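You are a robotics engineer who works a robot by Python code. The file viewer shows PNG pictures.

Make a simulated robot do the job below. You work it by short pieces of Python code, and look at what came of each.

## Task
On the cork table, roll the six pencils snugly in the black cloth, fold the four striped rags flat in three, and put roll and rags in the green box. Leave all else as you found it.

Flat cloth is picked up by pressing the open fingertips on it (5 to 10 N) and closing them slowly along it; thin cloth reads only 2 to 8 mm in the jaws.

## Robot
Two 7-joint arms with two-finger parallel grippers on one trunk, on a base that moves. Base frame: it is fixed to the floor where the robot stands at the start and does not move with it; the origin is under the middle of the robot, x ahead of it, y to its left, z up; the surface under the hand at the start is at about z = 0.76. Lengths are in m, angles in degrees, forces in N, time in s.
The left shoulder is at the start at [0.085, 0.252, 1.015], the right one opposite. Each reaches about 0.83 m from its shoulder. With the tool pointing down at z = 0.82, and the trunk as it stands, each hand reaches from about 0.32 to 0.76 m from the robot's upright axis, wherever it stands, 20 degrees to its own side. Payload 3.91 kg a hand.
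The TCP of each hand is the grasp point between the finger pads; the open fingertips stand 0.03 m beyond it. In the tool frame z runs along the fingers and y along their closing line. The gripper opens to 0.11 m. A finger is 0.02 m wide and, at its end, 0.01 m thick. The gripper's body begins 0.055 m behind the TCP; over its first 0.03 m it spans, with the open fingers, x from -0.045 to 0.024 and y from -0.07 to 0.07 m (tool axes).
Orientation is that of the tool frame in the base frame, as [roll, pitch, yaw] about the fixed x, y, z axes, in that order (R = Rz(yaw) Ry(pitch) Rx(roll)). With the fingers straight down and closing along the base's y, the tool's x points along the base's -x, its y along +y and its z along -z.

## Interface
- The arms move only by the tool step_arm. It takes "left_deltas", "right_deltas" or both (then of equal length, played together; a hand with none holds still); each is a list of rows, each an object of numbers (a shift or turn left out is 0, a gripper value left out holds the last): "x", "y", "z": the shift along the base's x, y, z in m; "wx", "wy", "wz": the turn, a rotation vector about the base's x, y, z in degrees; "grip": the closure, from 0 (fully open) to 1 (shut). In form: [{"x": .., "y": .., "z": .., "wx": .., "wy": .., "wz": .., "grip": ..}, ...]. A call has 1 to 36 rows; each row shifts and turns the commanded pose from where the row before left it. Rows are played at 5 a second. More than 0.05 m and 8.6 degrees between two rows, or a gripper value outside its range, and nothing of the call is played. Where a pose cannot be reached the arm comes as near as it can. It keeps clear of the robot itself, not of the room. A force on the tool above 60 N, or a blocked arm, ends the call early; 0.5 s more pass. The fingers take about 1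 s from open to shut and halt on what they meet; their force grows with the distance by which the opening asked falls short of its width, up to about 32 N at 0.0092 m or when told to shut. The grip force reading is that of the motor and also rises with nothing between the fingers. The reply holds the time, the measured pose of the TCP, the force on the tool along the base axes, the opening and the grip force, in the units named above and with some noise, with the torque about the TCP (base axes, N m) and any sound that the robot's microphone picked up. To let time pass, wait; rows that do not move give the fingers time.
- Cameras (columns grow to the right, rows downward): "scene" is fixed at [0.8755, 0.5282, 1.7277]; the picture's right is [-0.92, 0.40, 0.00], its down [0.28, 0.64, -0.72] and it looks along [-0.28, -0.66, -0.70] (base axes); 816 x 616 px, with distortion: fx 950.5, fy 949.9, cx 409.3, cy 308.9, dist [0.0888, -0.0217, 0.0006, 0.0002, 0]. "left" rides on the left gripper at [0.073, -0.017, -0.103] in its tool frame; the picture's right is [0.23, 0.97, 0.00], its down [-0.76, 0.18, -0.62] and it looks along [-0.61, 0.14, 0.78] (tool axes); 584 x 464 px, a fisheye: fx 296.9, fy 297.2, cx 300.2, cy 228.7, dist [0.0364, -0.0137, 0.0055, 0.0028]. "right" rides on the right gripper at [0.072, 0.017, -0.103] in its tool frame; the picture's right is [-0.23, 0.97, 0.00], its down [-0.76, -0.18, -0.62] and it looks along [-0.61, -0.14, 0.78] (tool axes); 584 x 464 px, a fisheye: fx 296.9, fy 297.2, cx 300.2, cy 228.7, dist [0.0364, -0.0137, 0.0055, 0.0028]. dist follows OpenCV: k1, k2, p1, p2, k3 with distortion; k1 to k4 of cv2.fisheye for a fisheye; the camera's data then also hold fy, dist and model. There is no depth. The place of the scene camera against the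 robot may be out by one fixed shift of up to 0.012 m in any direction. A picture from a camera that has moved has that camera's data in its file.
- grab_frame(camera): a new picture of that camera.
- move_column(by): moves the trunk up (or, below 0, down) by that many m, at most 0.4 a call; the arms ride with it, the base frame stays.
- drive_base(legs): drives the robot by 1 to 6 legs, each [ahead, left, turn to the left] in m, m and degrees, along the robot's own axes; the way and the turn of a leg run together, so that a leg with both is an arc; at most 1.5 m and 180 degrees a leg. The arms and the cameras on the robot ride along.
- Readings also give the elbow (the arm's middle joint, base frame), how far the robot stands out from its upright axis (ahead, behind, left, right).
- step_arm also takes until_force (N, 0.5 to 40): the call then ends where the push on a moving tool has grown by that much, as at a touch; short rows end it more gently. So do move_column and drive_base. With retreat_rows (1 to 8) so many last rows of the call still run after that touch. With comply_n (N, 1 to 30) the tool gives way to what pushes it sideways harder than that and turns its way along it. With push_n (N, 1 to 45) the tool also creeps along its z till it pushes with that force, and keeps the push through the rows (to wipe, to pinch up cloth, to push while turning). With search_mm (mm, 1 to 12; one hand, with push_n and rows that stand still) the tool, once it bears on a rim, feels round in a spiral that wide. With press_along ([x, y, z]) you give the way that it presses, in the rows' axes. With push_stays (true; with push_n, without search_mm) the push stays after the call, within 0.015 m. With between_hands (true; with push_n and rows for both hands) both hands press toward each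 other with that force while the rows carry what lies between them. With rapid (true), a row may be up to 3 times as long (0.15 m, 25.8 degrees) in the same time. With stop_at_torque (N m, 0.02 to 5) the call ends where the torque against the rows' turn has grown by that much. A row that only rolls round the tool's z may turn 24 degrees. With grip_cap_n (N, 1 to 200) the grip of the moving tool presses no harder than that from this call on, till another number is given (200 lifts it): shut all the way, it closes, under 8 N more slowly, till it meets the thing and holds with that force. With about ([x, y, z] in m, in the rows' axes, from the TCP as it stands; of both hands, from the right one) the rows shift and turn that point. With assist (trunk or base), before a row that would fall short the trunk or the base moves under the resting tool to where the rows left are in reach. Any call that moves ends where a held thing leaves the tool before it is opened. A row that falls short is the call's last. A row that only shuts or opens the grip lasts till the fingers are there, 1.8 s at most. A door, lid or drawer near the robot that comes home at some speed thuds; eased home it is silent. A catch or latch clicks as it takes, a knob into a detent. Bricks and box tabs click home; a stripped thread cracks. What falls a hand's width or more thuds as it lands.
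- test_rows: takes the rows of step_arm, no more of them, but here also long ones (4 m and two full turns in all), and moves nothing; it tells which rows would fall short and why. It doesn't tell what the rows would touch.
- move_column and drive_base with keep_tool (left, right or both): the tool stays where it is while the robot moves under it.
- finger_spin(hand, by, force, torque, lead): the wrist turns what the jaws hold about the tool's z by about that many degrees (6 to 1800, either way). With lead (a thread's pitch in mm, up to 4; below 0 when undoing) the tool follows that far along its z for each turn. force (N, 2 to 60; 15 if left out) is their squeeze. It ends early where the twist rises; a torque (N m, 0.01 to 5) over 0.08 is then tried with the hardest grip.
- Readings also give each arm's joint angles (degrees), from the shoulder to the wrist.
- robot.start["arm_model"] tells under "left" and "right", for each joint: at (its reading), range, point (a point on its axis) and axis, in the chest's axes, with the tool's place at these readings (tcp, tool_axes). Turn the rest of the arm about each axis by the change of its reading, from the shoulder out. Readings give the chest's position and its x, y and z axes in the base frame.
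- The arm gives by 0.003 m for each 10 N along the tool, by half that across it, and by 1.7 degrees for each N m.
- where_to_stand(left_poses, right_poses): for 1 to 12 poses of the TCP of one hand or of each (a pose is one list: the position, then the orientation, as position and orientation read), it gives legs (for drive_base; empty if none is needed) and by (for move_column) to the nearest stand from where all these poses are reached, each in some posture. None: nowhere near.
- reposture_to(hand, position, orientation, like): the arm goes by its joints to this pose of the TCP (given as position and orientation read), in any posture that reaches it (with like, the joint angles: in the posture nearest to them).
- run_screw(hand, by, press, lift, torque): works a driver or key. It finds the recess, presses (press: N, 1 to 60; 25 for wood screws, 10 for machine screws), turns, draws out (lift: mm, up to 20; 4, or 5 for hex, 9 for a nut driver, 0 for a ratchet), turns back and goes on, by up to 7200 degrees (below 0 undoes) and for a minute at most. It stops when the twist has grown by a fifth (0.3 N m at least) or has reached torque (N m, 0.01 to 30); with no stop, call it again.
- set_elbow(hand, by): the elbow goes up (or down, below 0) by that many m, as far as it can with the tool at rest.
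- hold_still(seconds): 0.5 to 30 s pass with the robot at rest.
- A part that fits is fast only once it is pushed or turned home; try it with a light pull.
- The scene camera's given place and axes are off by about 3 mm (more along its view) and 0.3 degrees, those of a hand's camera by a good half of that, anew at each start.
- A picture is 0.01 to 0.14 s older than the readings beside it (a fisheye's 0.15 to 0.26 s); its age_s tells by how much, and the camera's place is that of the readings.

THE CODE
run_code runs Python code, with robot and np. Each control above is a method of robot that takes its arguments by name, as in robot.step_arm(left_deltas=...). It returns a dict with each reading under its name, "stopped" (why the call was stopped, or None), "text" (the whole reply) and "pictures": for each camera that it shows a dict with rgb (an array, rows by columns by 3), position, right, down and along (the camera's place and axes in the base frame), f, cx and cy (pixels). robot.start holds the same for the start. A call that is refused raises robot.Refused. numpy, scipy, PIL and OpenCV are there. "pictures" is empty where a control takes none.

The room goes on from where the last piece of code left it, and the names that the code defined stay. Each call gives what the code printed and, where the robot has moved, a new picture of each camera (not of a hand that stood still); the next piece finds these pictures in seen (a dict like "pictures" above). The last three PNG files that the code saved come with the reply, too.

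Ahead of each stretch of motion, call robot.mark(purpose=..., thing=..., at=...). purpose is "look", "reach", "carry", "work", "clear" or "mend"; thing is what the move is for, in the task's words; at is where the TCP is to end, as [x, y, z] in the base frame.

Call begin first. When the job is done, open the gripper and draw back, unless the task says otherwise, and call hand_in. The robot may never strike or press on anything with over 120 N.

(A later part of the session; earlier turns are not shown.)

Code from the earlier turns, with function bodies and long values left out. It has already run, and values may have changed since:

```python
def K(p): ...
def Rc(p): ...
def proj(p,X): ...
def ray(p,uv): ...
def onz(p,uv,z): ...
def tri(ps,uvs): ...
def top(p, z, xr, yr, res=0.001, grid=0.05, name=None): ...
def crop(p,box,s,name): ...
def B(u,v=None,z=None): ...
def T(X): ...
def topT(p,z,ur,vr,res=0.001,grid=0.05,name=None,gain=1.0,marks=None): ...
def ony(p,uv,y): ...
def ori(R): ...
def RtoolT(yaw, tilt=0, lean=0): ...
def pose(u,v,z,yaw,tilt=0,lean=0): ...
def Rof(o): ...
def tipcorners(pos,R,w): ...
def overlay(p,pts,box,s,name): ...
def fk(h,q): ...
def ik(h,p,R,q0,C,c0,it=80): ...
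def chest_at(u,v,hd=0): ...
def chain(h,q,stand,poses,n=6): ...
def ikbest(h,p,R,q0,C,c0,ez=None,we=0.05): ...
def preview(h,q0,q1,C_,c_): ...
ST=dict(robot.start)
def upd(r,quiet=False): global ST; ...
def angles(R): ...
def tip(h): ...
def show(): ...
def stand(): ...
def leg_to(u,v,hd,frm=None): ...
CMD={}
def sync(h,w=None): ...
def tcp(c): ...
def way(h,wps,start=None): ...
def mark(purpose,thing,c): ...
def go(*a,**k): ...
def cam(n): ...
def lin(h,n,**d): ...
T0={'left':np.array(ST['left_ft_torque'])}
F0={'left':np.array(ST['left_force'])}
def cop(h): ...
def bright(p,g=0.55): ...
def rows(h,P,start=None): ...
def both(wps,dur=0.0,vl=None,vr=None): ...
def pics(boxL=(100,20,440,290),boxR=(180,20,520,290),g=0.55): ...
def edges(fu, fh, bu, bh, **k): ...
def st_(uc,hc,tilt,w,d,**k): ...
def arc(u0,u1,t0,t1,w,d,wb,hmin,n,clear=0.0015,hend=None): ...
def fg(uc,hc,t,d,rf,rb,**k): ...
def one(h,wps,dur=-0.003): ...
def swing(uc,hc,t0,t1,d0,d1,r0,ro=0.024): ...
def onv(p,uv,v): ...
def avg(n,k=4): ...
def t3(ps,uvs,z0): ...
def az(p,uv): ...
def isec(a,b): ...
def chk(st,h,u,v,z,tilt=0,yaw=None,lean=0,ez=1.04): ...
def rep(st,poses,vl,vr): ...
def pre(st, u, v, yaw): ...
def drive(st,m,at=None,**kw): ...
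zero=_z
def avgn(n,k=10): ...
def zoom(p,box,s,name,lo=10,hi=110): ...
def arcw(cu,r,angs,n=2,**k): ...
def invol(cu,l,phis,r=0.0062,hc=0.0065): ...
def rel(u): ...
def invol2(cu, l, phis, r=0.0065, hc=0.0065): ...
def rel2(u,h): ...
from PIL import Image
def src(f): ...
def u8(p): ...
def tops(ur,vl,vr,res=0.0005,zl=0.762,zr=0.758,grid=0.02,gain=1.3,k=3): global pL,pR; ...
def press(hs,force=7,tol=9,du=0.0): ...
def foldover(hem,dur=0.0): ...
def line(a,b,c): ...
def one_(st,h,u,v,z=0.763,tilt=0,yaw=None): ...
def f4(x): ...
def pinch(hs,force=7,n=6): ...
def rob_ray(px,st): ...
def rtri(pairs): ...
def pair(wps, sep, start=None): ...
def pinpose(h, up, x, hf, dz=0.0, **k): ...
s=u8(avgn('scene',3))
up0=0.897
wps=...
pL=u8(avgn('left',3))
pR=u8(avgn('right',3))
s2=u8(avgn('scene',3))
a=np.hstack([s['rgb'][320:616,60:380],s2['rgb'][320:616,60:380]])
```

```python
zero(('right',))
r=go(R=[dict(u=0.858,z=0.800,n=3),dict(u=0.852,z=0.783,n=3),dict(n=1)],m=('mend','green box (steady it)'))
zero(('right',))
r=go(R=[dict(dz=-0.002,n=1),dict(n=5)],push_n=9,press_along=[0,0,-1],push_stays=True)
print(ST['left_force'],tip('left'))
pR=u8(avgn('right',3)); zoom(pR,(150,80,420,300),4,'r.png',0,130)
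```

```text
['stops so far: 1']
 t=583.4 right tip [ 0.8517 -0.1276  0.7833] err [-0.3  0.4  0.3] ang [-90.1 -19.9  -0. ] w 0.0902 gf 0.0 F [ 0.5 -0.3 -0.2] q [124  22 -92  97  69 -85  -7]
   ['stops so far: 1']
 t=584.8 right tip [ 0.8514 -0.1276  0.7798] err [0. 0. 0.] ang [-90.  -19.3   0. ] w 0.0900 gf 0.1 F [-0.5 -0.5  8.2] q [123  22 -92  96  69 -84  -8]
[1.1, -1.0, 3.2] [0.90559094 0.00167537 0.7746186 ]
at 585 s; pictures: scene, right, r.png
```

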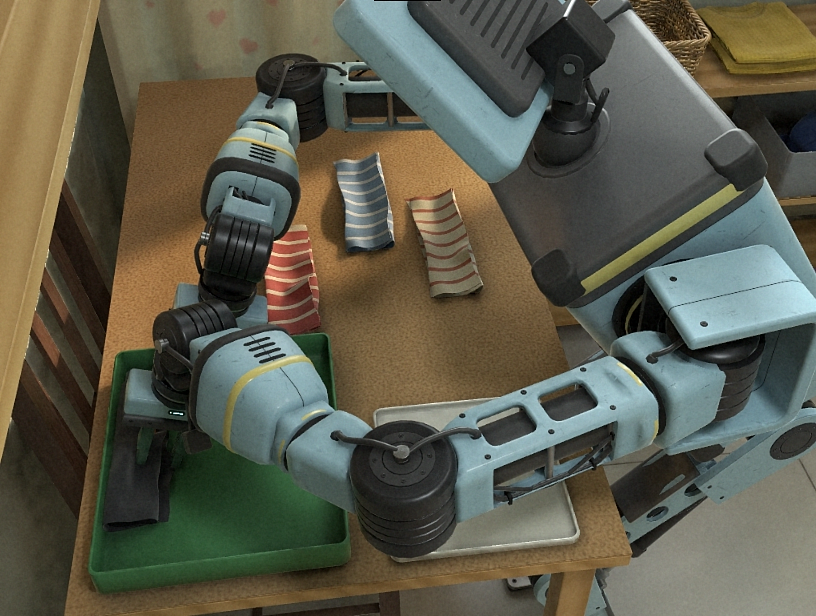

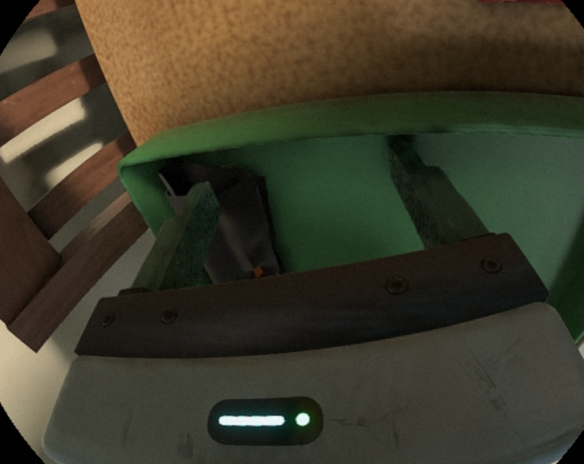

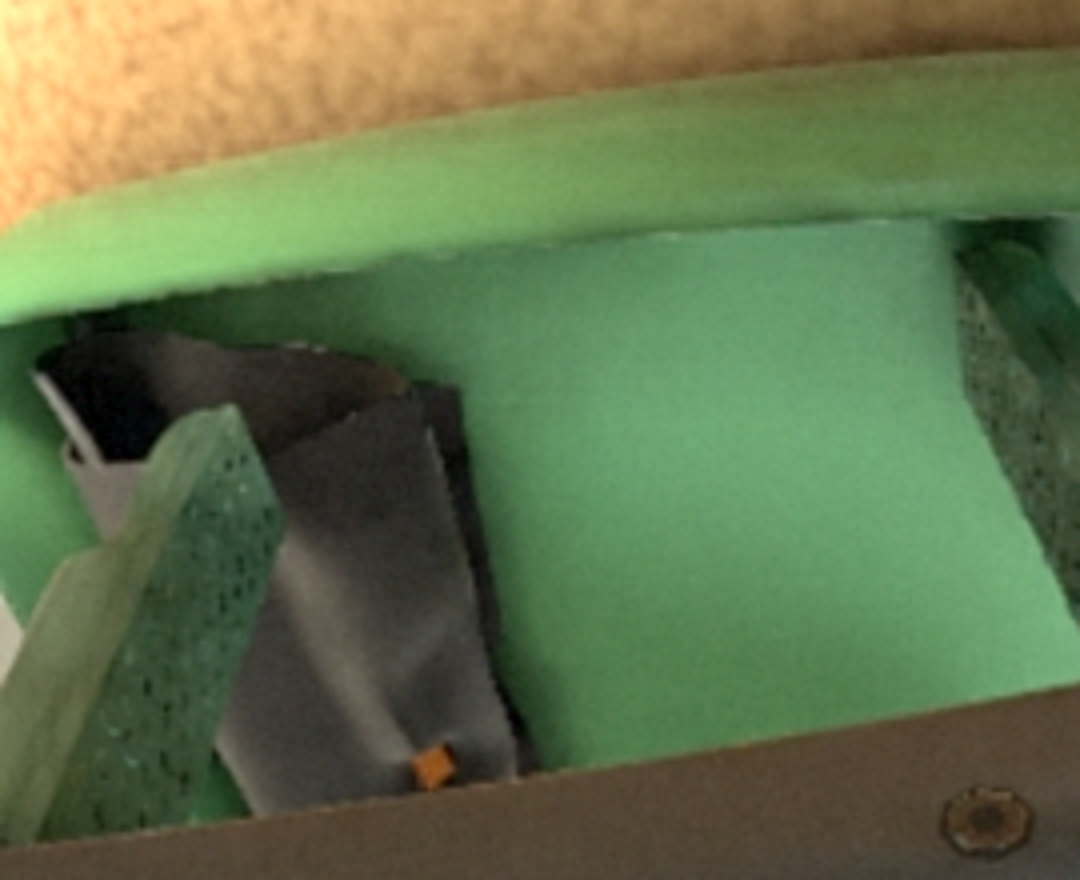

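```python
sync('left',0.0275)
r=go(L=[pinpose('left',0.885,0.034,0.0095,dz=0.004,n=2),pinpose('left',0.8925,0.0265,0.010,dz=0.0035,n=2),pinpose('left',0.8925,0.0265,0.013,dz=-0.0005,n=2),dict(n=1)],m=('mend','black cloth roll'))
wps=[dict(n=2),pinpose('left',0.885,0.037,0.013,n=3),pinpose('left',0.872,0.056,0.013,n=4),dict(n=1)]
r=go(L=wps,push_n=3.5,press_along=[0,0,-1])
print(ST['right_force'])
tops((0.84,0.99),(-0.04,0.14),(-0.17,0.03),0.0003,0.768,0.764,0.02,2.0)
zoom(pL,(200,0,460,290),4,'l.png',0,130)
```

```text
['stops so far: 1']
 t=586.5 left tip [0.9099 0.0015 0.7758] err [-0.3 -0.2  1.1] ang [ 90.  -26.2  -0.1] w 0.0177 gf 0.0 F [-0.3 -0.8  3.4] q [121  18 -91  83  64 -74 -28]
   ['stops so far: 1']
 t=589.2 left tip [0.9047 0.0013 0.7739] err [0. 0. 0.] ang [ 90.  -13.   -0.1] w 0.0450 gf 0.1 F [-0.8 -0.4  2.5] q [121  13 -88  70  76 -81 -39]
[1.3, -0.4, 9.3]
at 589 s; pictures: scene, left, top.png, l.png
```

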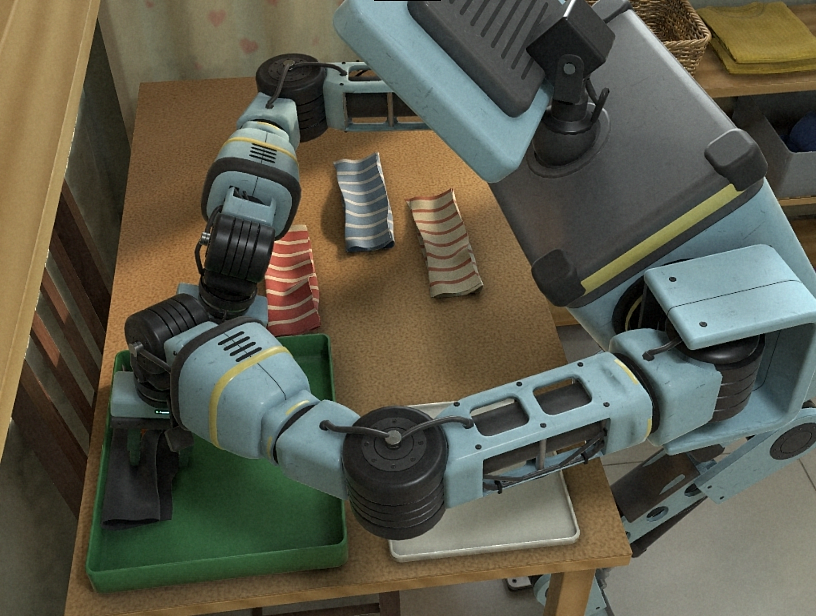

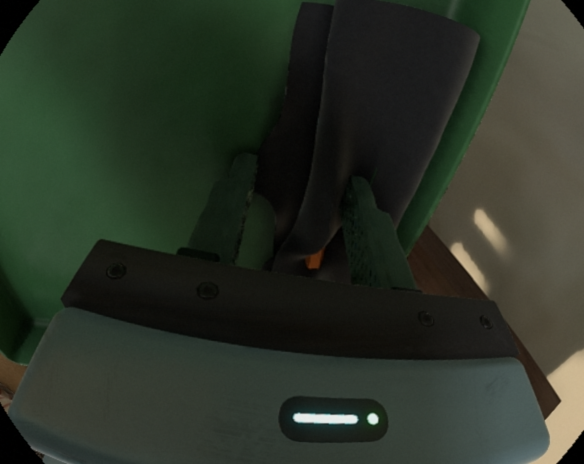

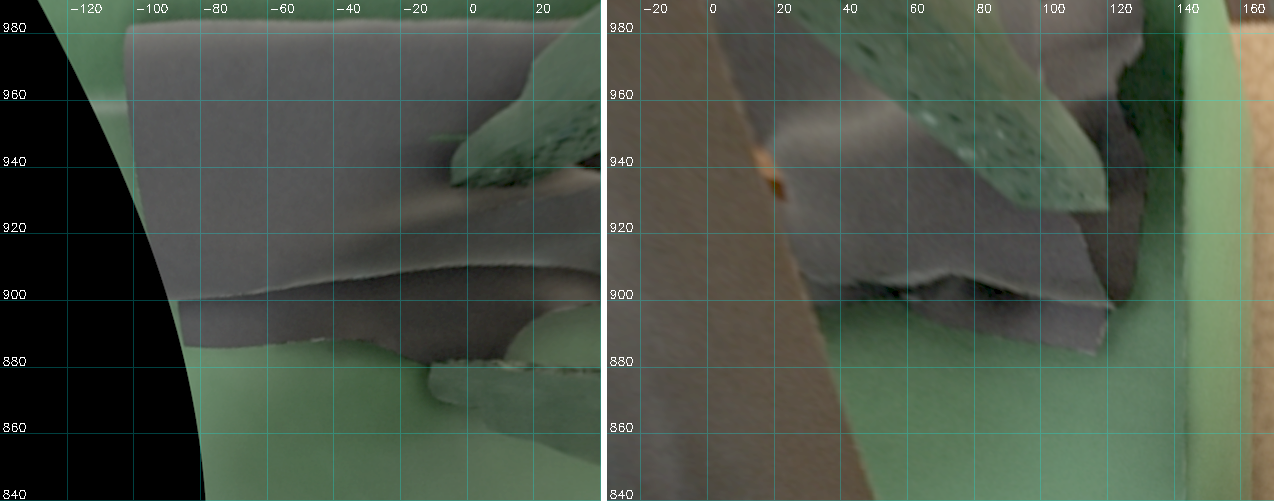

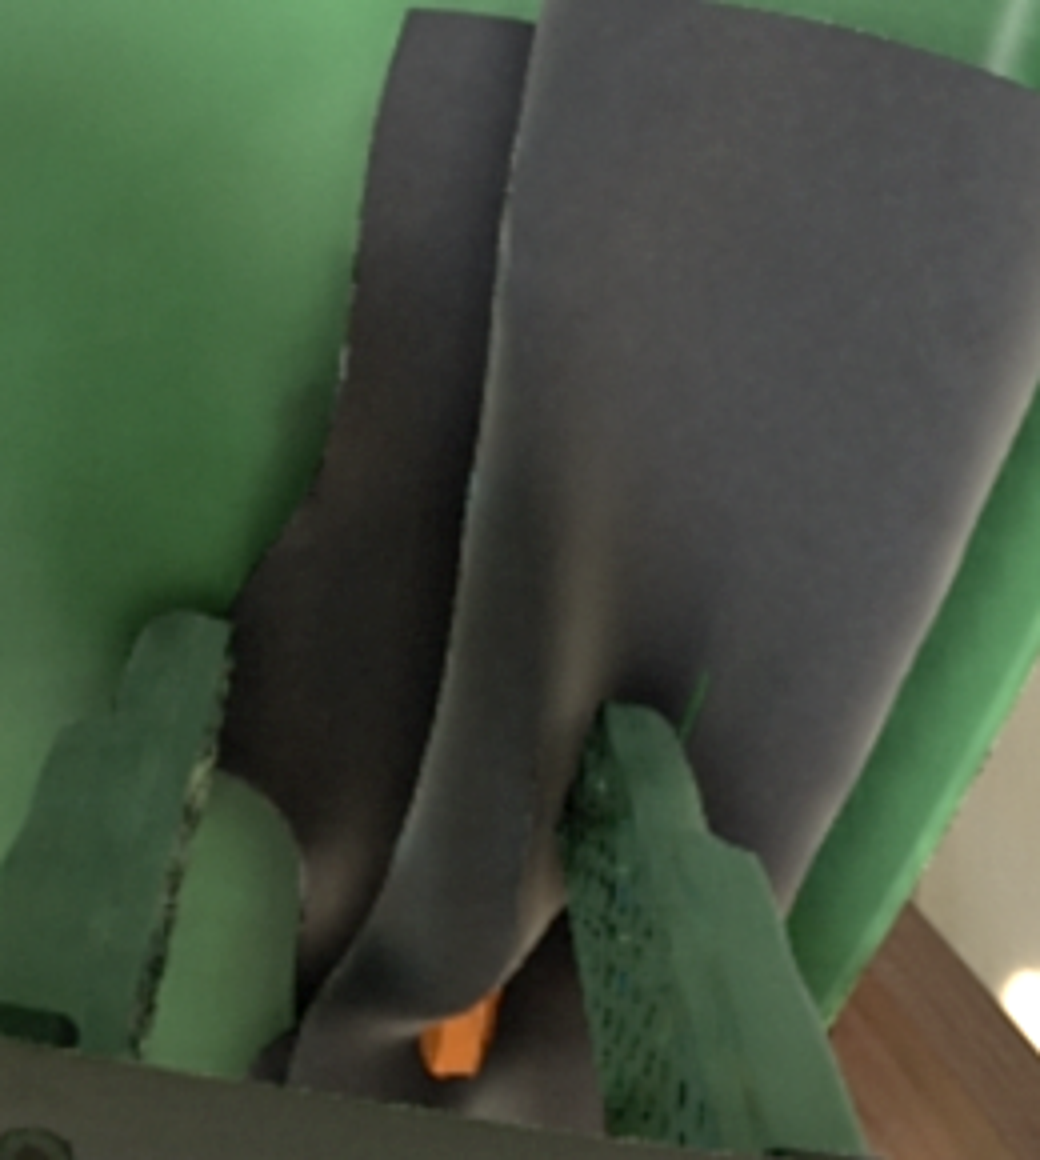

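```python
L=[dict(du=-0.004,z=0.792,w=0.044,n=2),dict(u=0.885,v=0.012,z=0.812,yaw=68,tilt=-8,n=4),dict(u=0.884,z=0.805,yaw=25,tilt=-4,n=6),dict(u=0.886,z=0.785,yaw=0,tilt=0,n=5),dict(u=0.888,z=0.775,n=2)]
R=[dict(z=0.805,n=2),dict(u=0.835,v=-0.150,z=0.850,tilt=-8,w=0.044,n=5)]
go(L=L,R=R,test=True)
```

```text
every row is in reach
at 589 s; pictures: scene
```

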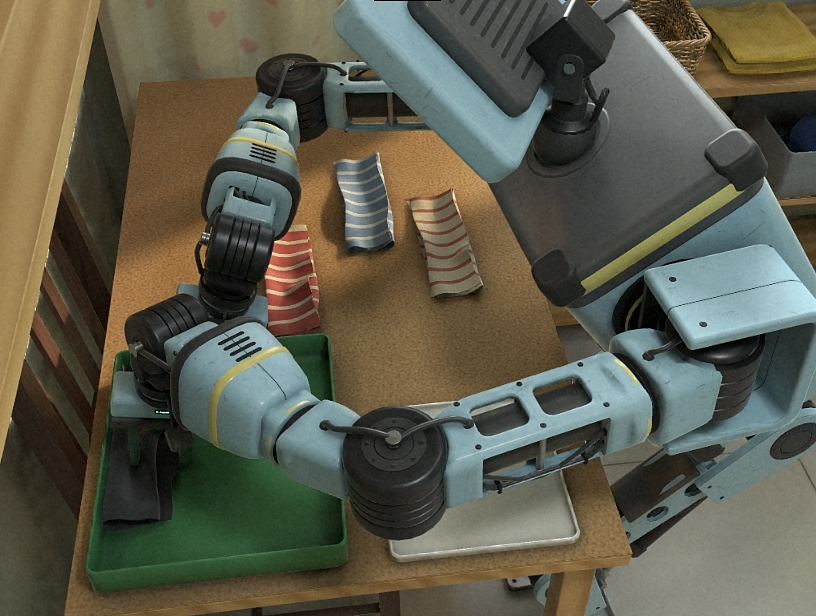

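```python
L=[dict(du=-0.004,z=0.795,w=0.044,n=2),dict(u=0.885,v=0.012,z=0.812,yaw=68,tilt=-8,n=4),dict(u=0.884,z=0.805,yaw=25,tilt=-4,n=6),dict(u=0.886,z=0.785,yaw=0,tilt=0,n=5),dict(n=1)]
r=go(L=L,R=R,m=('mend','black cloth (hem of the roll)'))
sync('left',0.044); sync('right',0.044)
tops((0.84,0.99),(-0.07,0.11),(-0.17,0.03),0.0003,0.768,0.764,0.02,2.0)
zoom(pL,(130,40,470,290),3,'l.png',0,130)
```

```text
['stops so far: 1']
 t=593.0 left tip [0.8865 0.0127 0.7838] err [ 0.5  0.7 -1.2] ang [-0.1  0.1 -0.2] w 0.0450 gf 0.0 F [ 0.2 -0.7  0. ] q [ 123   10  -88   59   88  -90 -138]
 t=593.0 right tip [ 0.8356 -0.1503  0.8453] err [ 0.6 -0.3 -4.7] ang [-90.1  -8.6   0.1] w 0.0439 gf 0.0 F [ 0.3 -0.1 -0.2] q [128  24 -86  93  85 -93 -15]
at 593 s; pictures: scene, right, left, top.png, l.png
```

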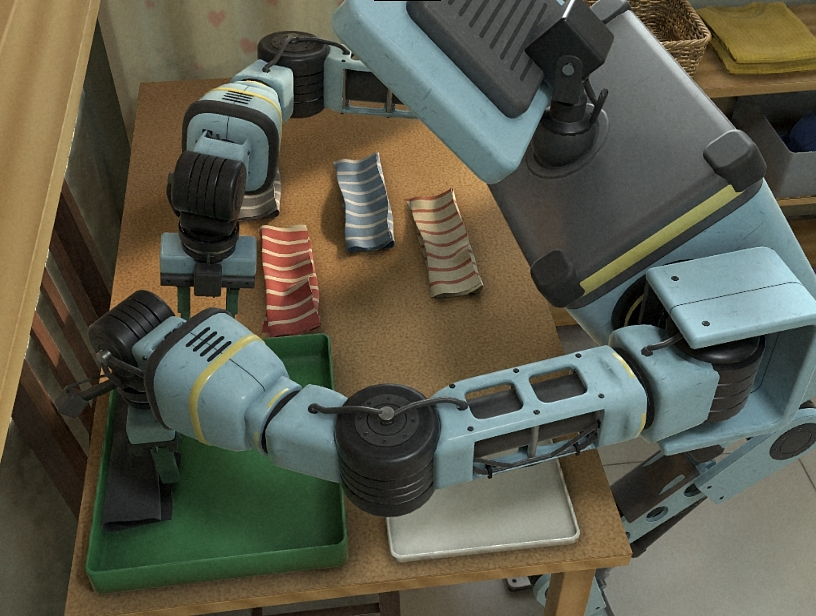

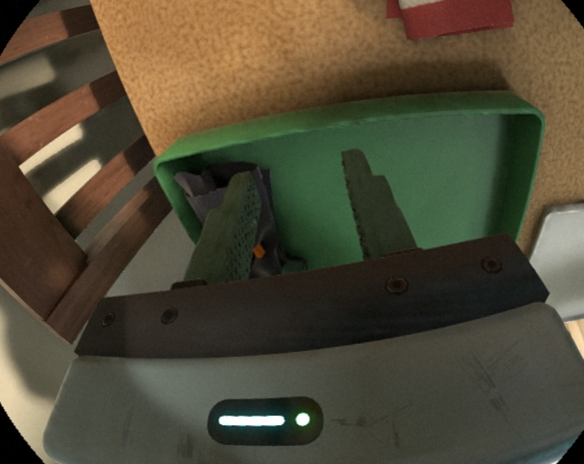

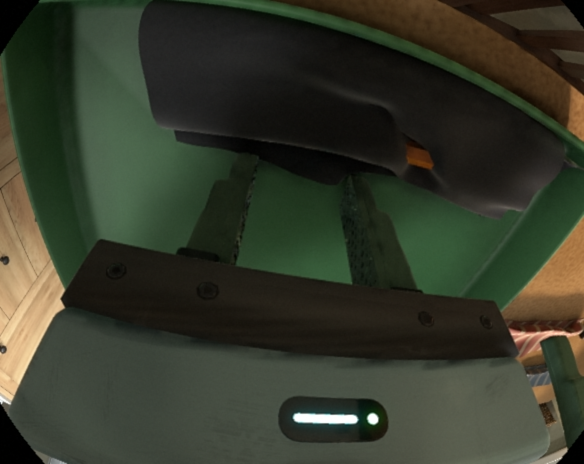

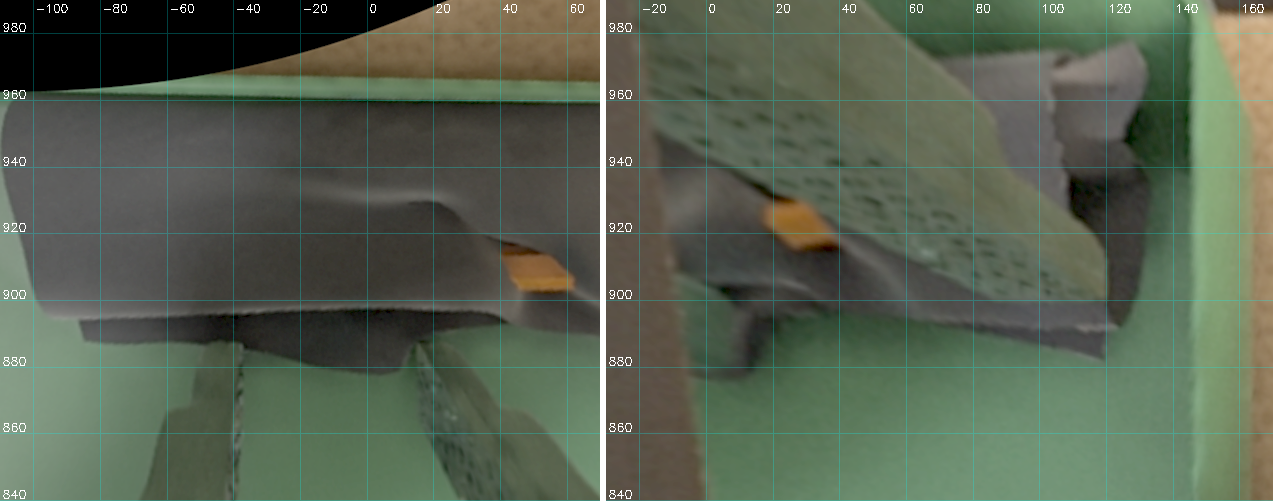

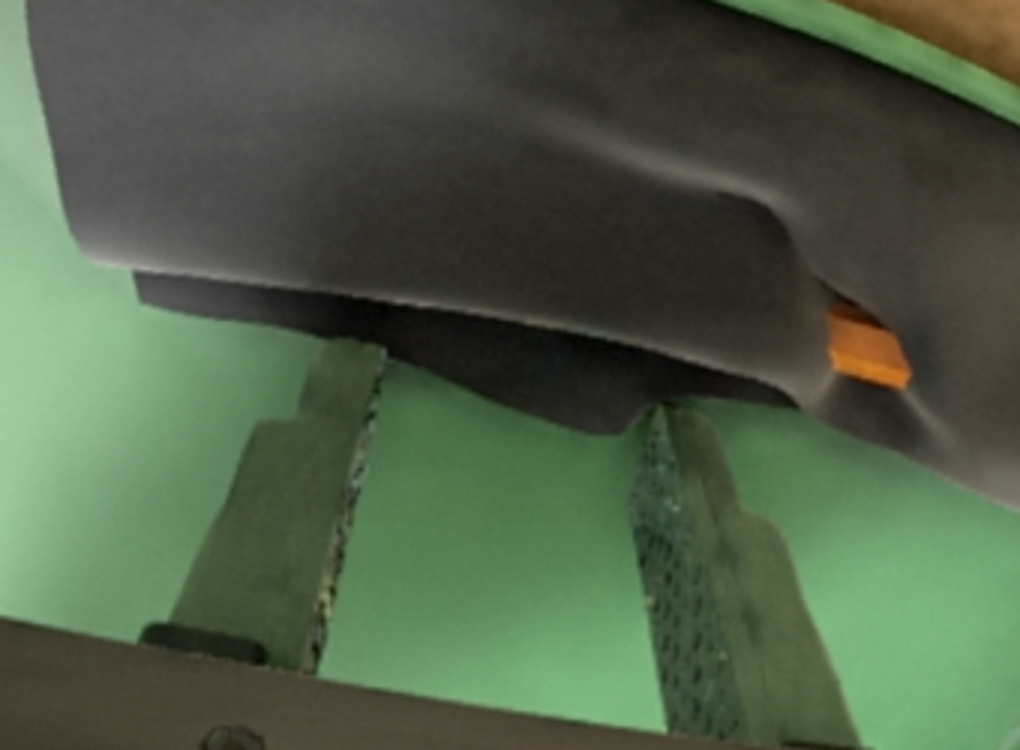

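```python
r=go(L=[dict(u=0.8905,v=0.018,z=0.772,n=3),dict(z=0.768,n=1),dict(n=1)],m=('mend','black cloth (hem of the roll)'))
press(('left',),6)
print(tip('left'))
r=pinch(('left',),6)
pL=u8(avgn('left',3)); zoom(pL,(130,0,584,290),2.5,'l.png',0,130)
```

```text
['stops so far: 1']
 t=594.4 left tip [0.8907 0.0183 0.7681] err [0.2 0.3 0.1] ang [-0.  -0.   0.1] w 0.0439 gf 0.0 F [ 0.1 -0.9  0.1] q [ 122   10  -89   58   87  -89 -139]
   ['stops so far: 1']
cop {'left': array([  0. , -33.3])} [5.4]
   ['stops so far: 1']
cop {'left': array([ -3.9, -25.2])} [5.1]
   ['stops so far: 1']
cop {'left': array([ 9.6, 15.4])}
[0.89092605 0.01747396 0.76720375]
   ['stops so far: 1']
 t=606.2 left tip [0.891  0.0175 0.767 ] err [0. 0. 0.] ang [-0.  -0.4 -1. ] w 0.0018 gf 32.3 F [ 1.2 -1.6  5.8] q [ 121   10  -88   58   87  -88 -139]
Traceback (most recent call last):
  File "code218", line 5, in <module>
    pL=u8(avgn('left',3)); zoom(pL,(130,0,584,290),2.5,'l.png',0,130)
                           ~~~~^^^^^^^^^^^^^^^^^^^^^^^^^^^^^^^^^^^^^^
  File "code103", line 5, in zoom
    Image.fromarray((a*255).astype(np.uint8)).resize(((box[2]-box[0])*s,(box[3]-box[1])*s),Image.BICUBIC).save(name)
    ~~~~~~~~~~~~~~~~~~~~~~~~~~~~~~~~~~~~~~~~~~~~~~~~^^^^^^^^^^^^^^^^^^^^^^^^^^^^^^^^^^^^^^^^^^^^^^^^^^^^^
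TypeError: 'float' object cannot be interpreted as an integer
at 606 s; pictures: scene, left
```

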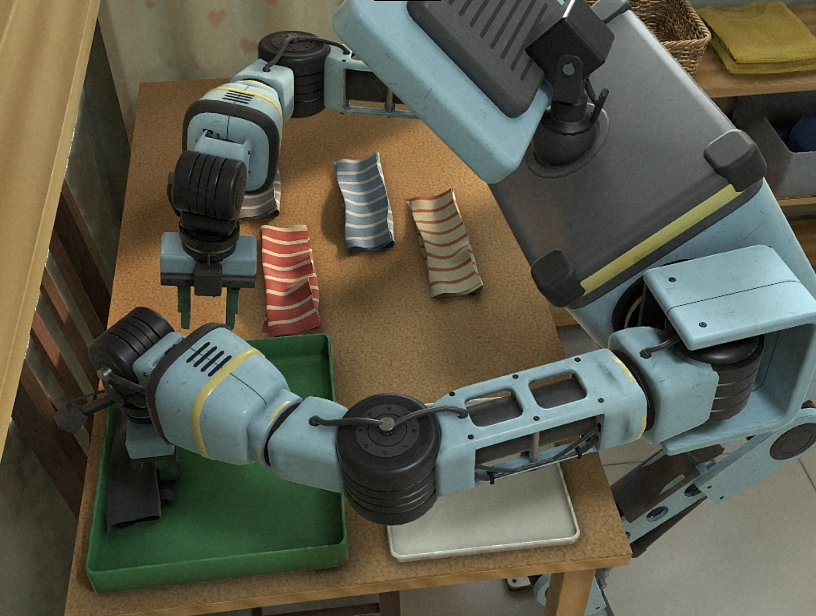

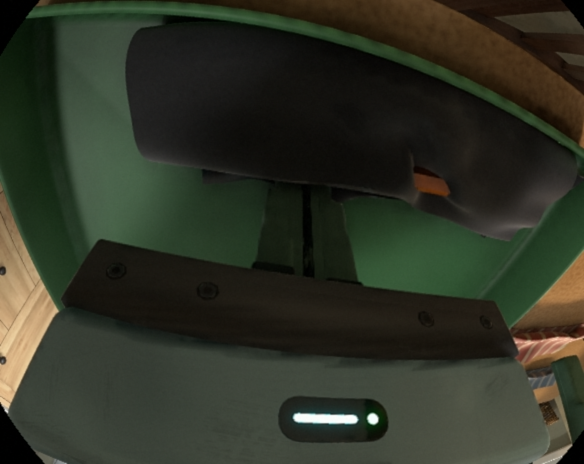

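```python
CMD['left'][6]=0.0
r=go(L=[dict(u=0.884,z=0.780,v=0.014,n=3),dict(u=0.886,z=0.800,v=0.008,lean=0,tilt=-4,n=4),dict(u=0.890,z=0.825,v=0.002,tilt=-8,n=5),dict(n=2)],m=('mend','black cloth (unroll)'))
pL=u8(avgn('left',3)); zoom(pL,(90,0,584,290),2,'l.png',0,130)
pR=u8(avgn('right',3)); zoom(pR,(150,120,400,300),4,'r.png',0,130)
s2=u8(avgn('scene',3)); zoom(s2,(80,340,280,560),4,'s.png',0,160)
```

```text
['stops so far: 1']
 t=609.1 left tip [0.8896 0.0027 0.8215] err [-0.4  0.7 -3.5] ang [ 0.2 -7.5 -0.3] w 0.0018 gf 31.6 F [ 0.3 -1.  -0.6] q [ 126   13  -86   68   84  -89 -131]
at 610 s; pictures: scene, left, l.png, r.png, s.png
```

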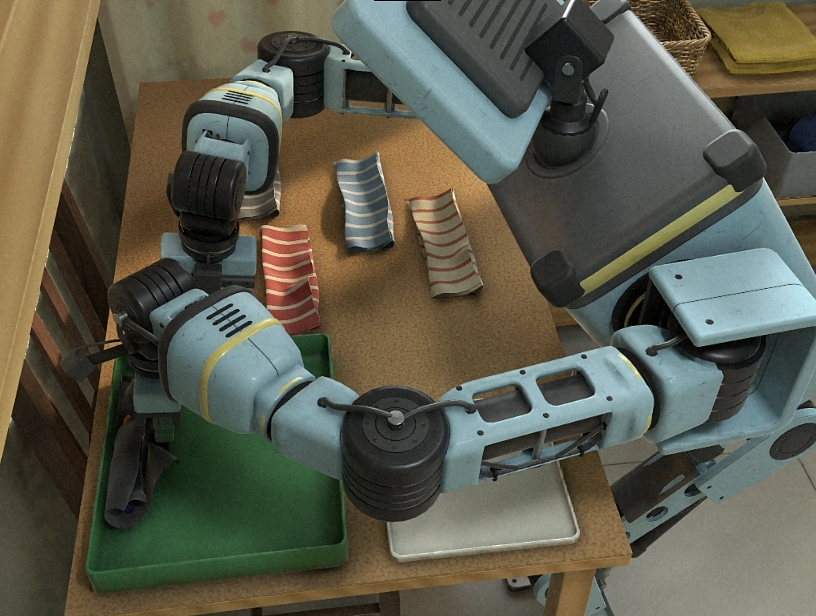

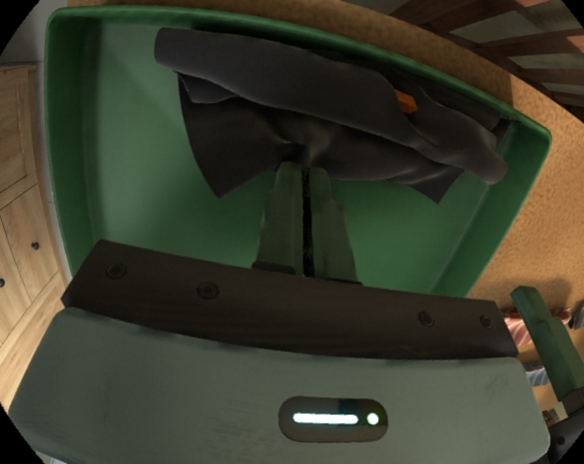

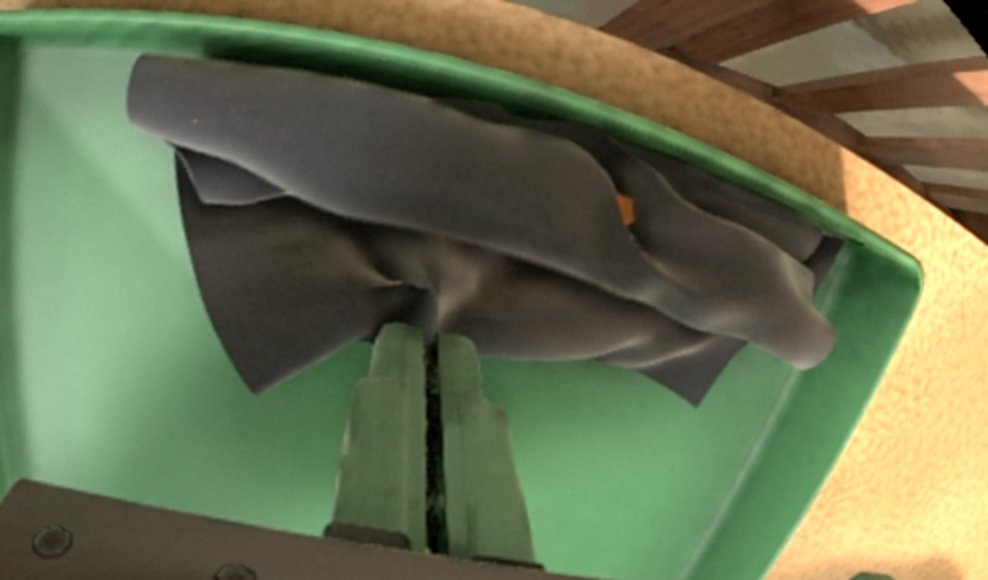

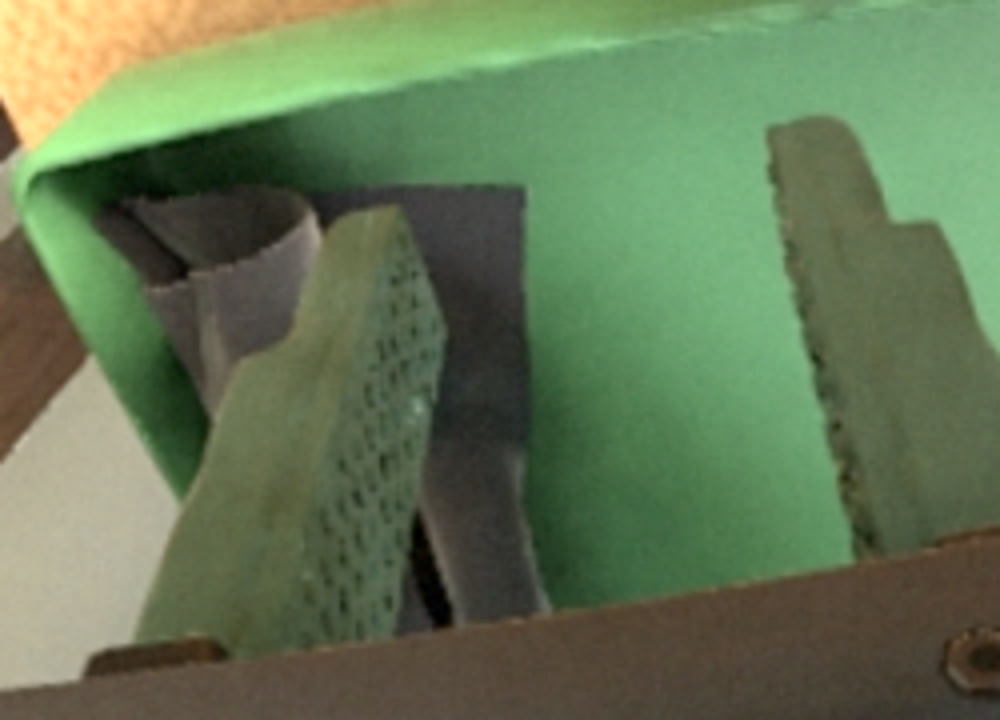

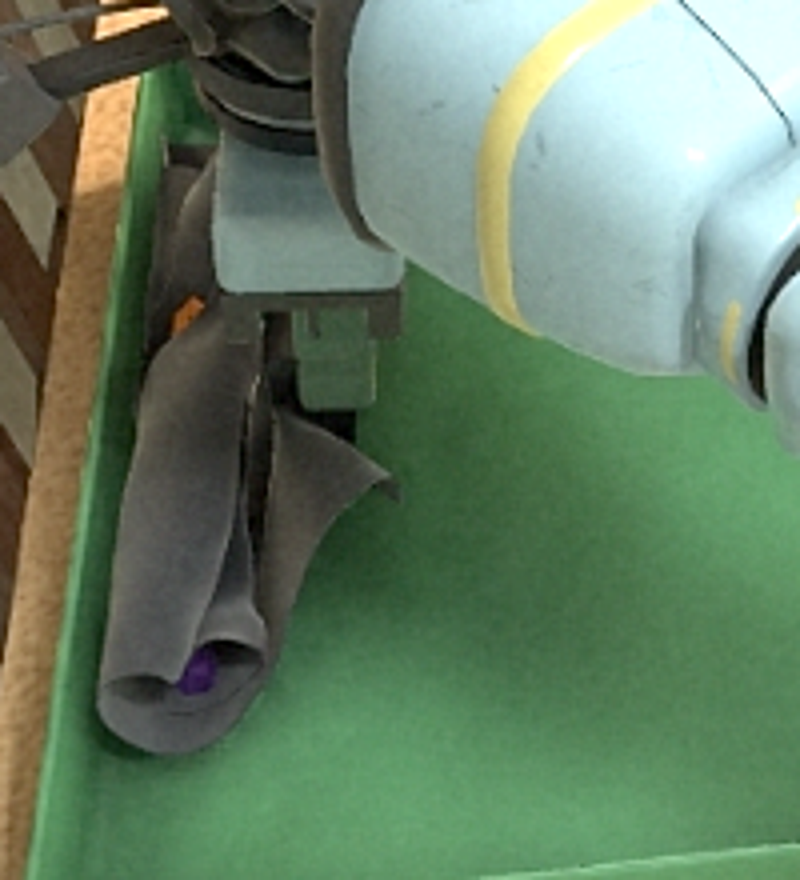

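```python
sync('left',0.0)
r=go(L=[dict(u=0.892,z=0.845,v=-0.004,tilt=-12,n=4),dict(u=0.892,z=0.868,v=-0.006,tilt=-16,n=5),dict(n=2)],m=('mend','black cloth (unroll)'))
def v3():
    global pL,pR,s2
    pL=u8(avgn('left',3)); zoom(pL,(90,0,584,290),2,'l.png',0,130)
    pR=u8(avgn('right',3)); zoom(pR,(130,100,430,300),4,'r.png',0,130)
    s2=u8(avgn('scene',3)); zoom(s2,(80,330,300,560),4,'s.png',0,160)
v3()
```

```text
['stops so far: 1']
 t=612.3 left tip [ 0.8922 -0.0066  0.8675] err [ 0.2 -0.6 -0.5] ang [  0.1 -16.2   0. ] w 0.0018 gf 32.2 F [ 0.  -0.8 -0.8] q [ 130   15  -86   77   80  -87 -125]
at 612 s; pictures: scene, left, l.png, r.png, s.png
```

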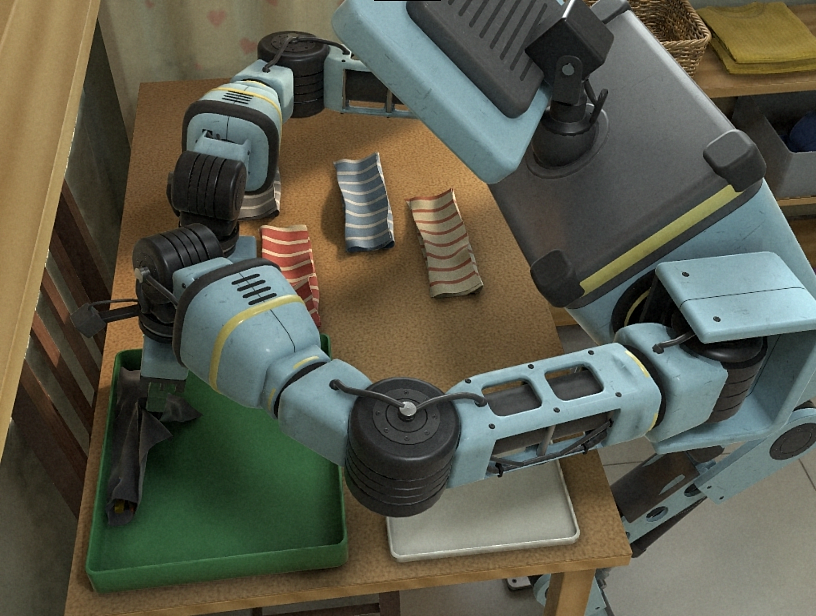

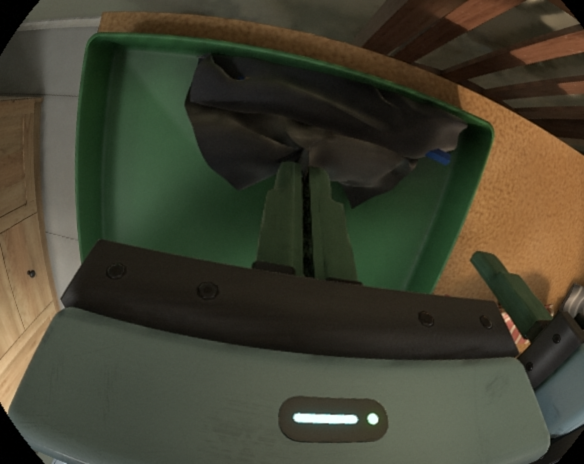

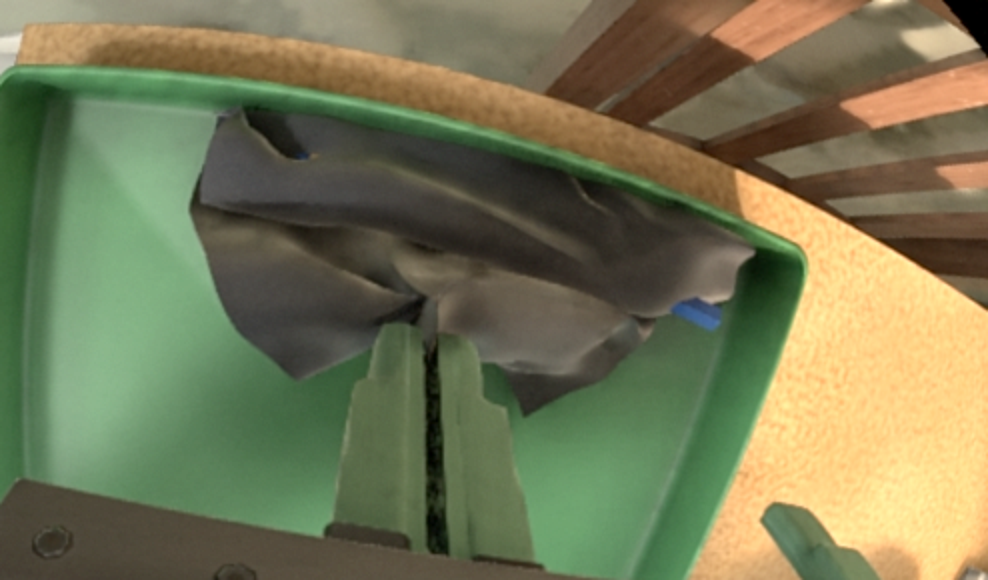

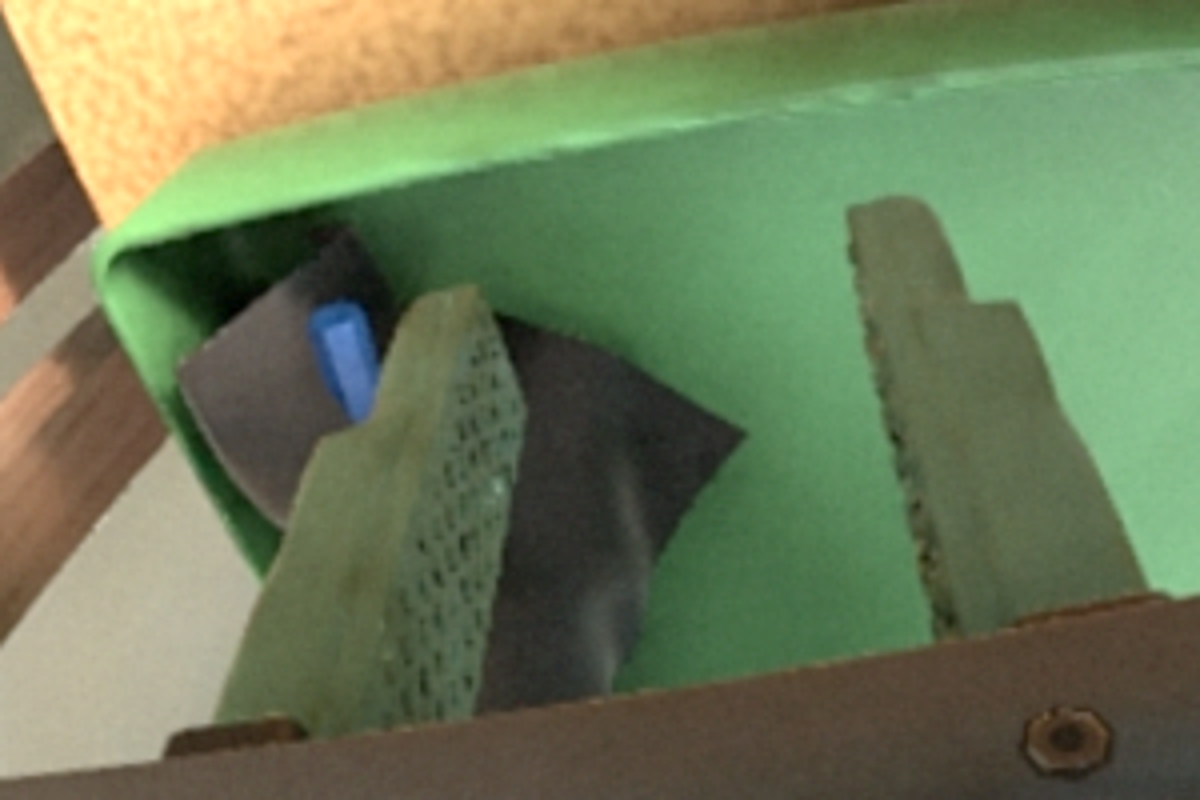

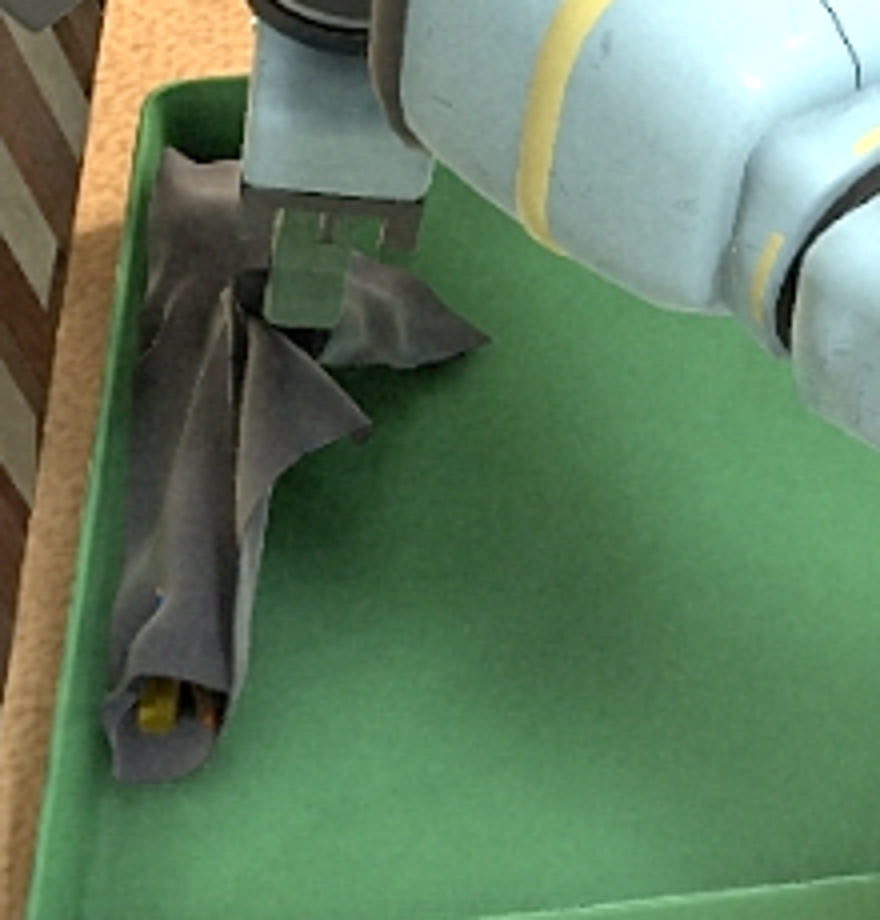

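```python
r=go(L=[dict(u=0.863,z=0.857,v=-0.002,tilt=-12,n=3),dict(u=0.835,z=0.831,v=0.004,tilt=-7,n=3),dict(u=0.818,z=0.802,v=0.008,tilt=-3,n=3),dict(u=0.810,z=0.785,v=0.010,tilt=0,n=3),dict(n=1)],m=('mend','black cloth (lay the tail flat)'))
v3()
```

```text
['stops so far: 1']
 t=615.0 left tip [0.8098 0.0099 0.7845] err [-0.2 -0.1 -0.5] ang [ 0.2 -0.3  0. ] w 0.0018 gf 32.1 F [ 0.2 -1.   0. ] q [ 122   20  -88   86   87  -91 -121]
at 615 s; pictures: scene, left, l.png, r.png, s.png
```

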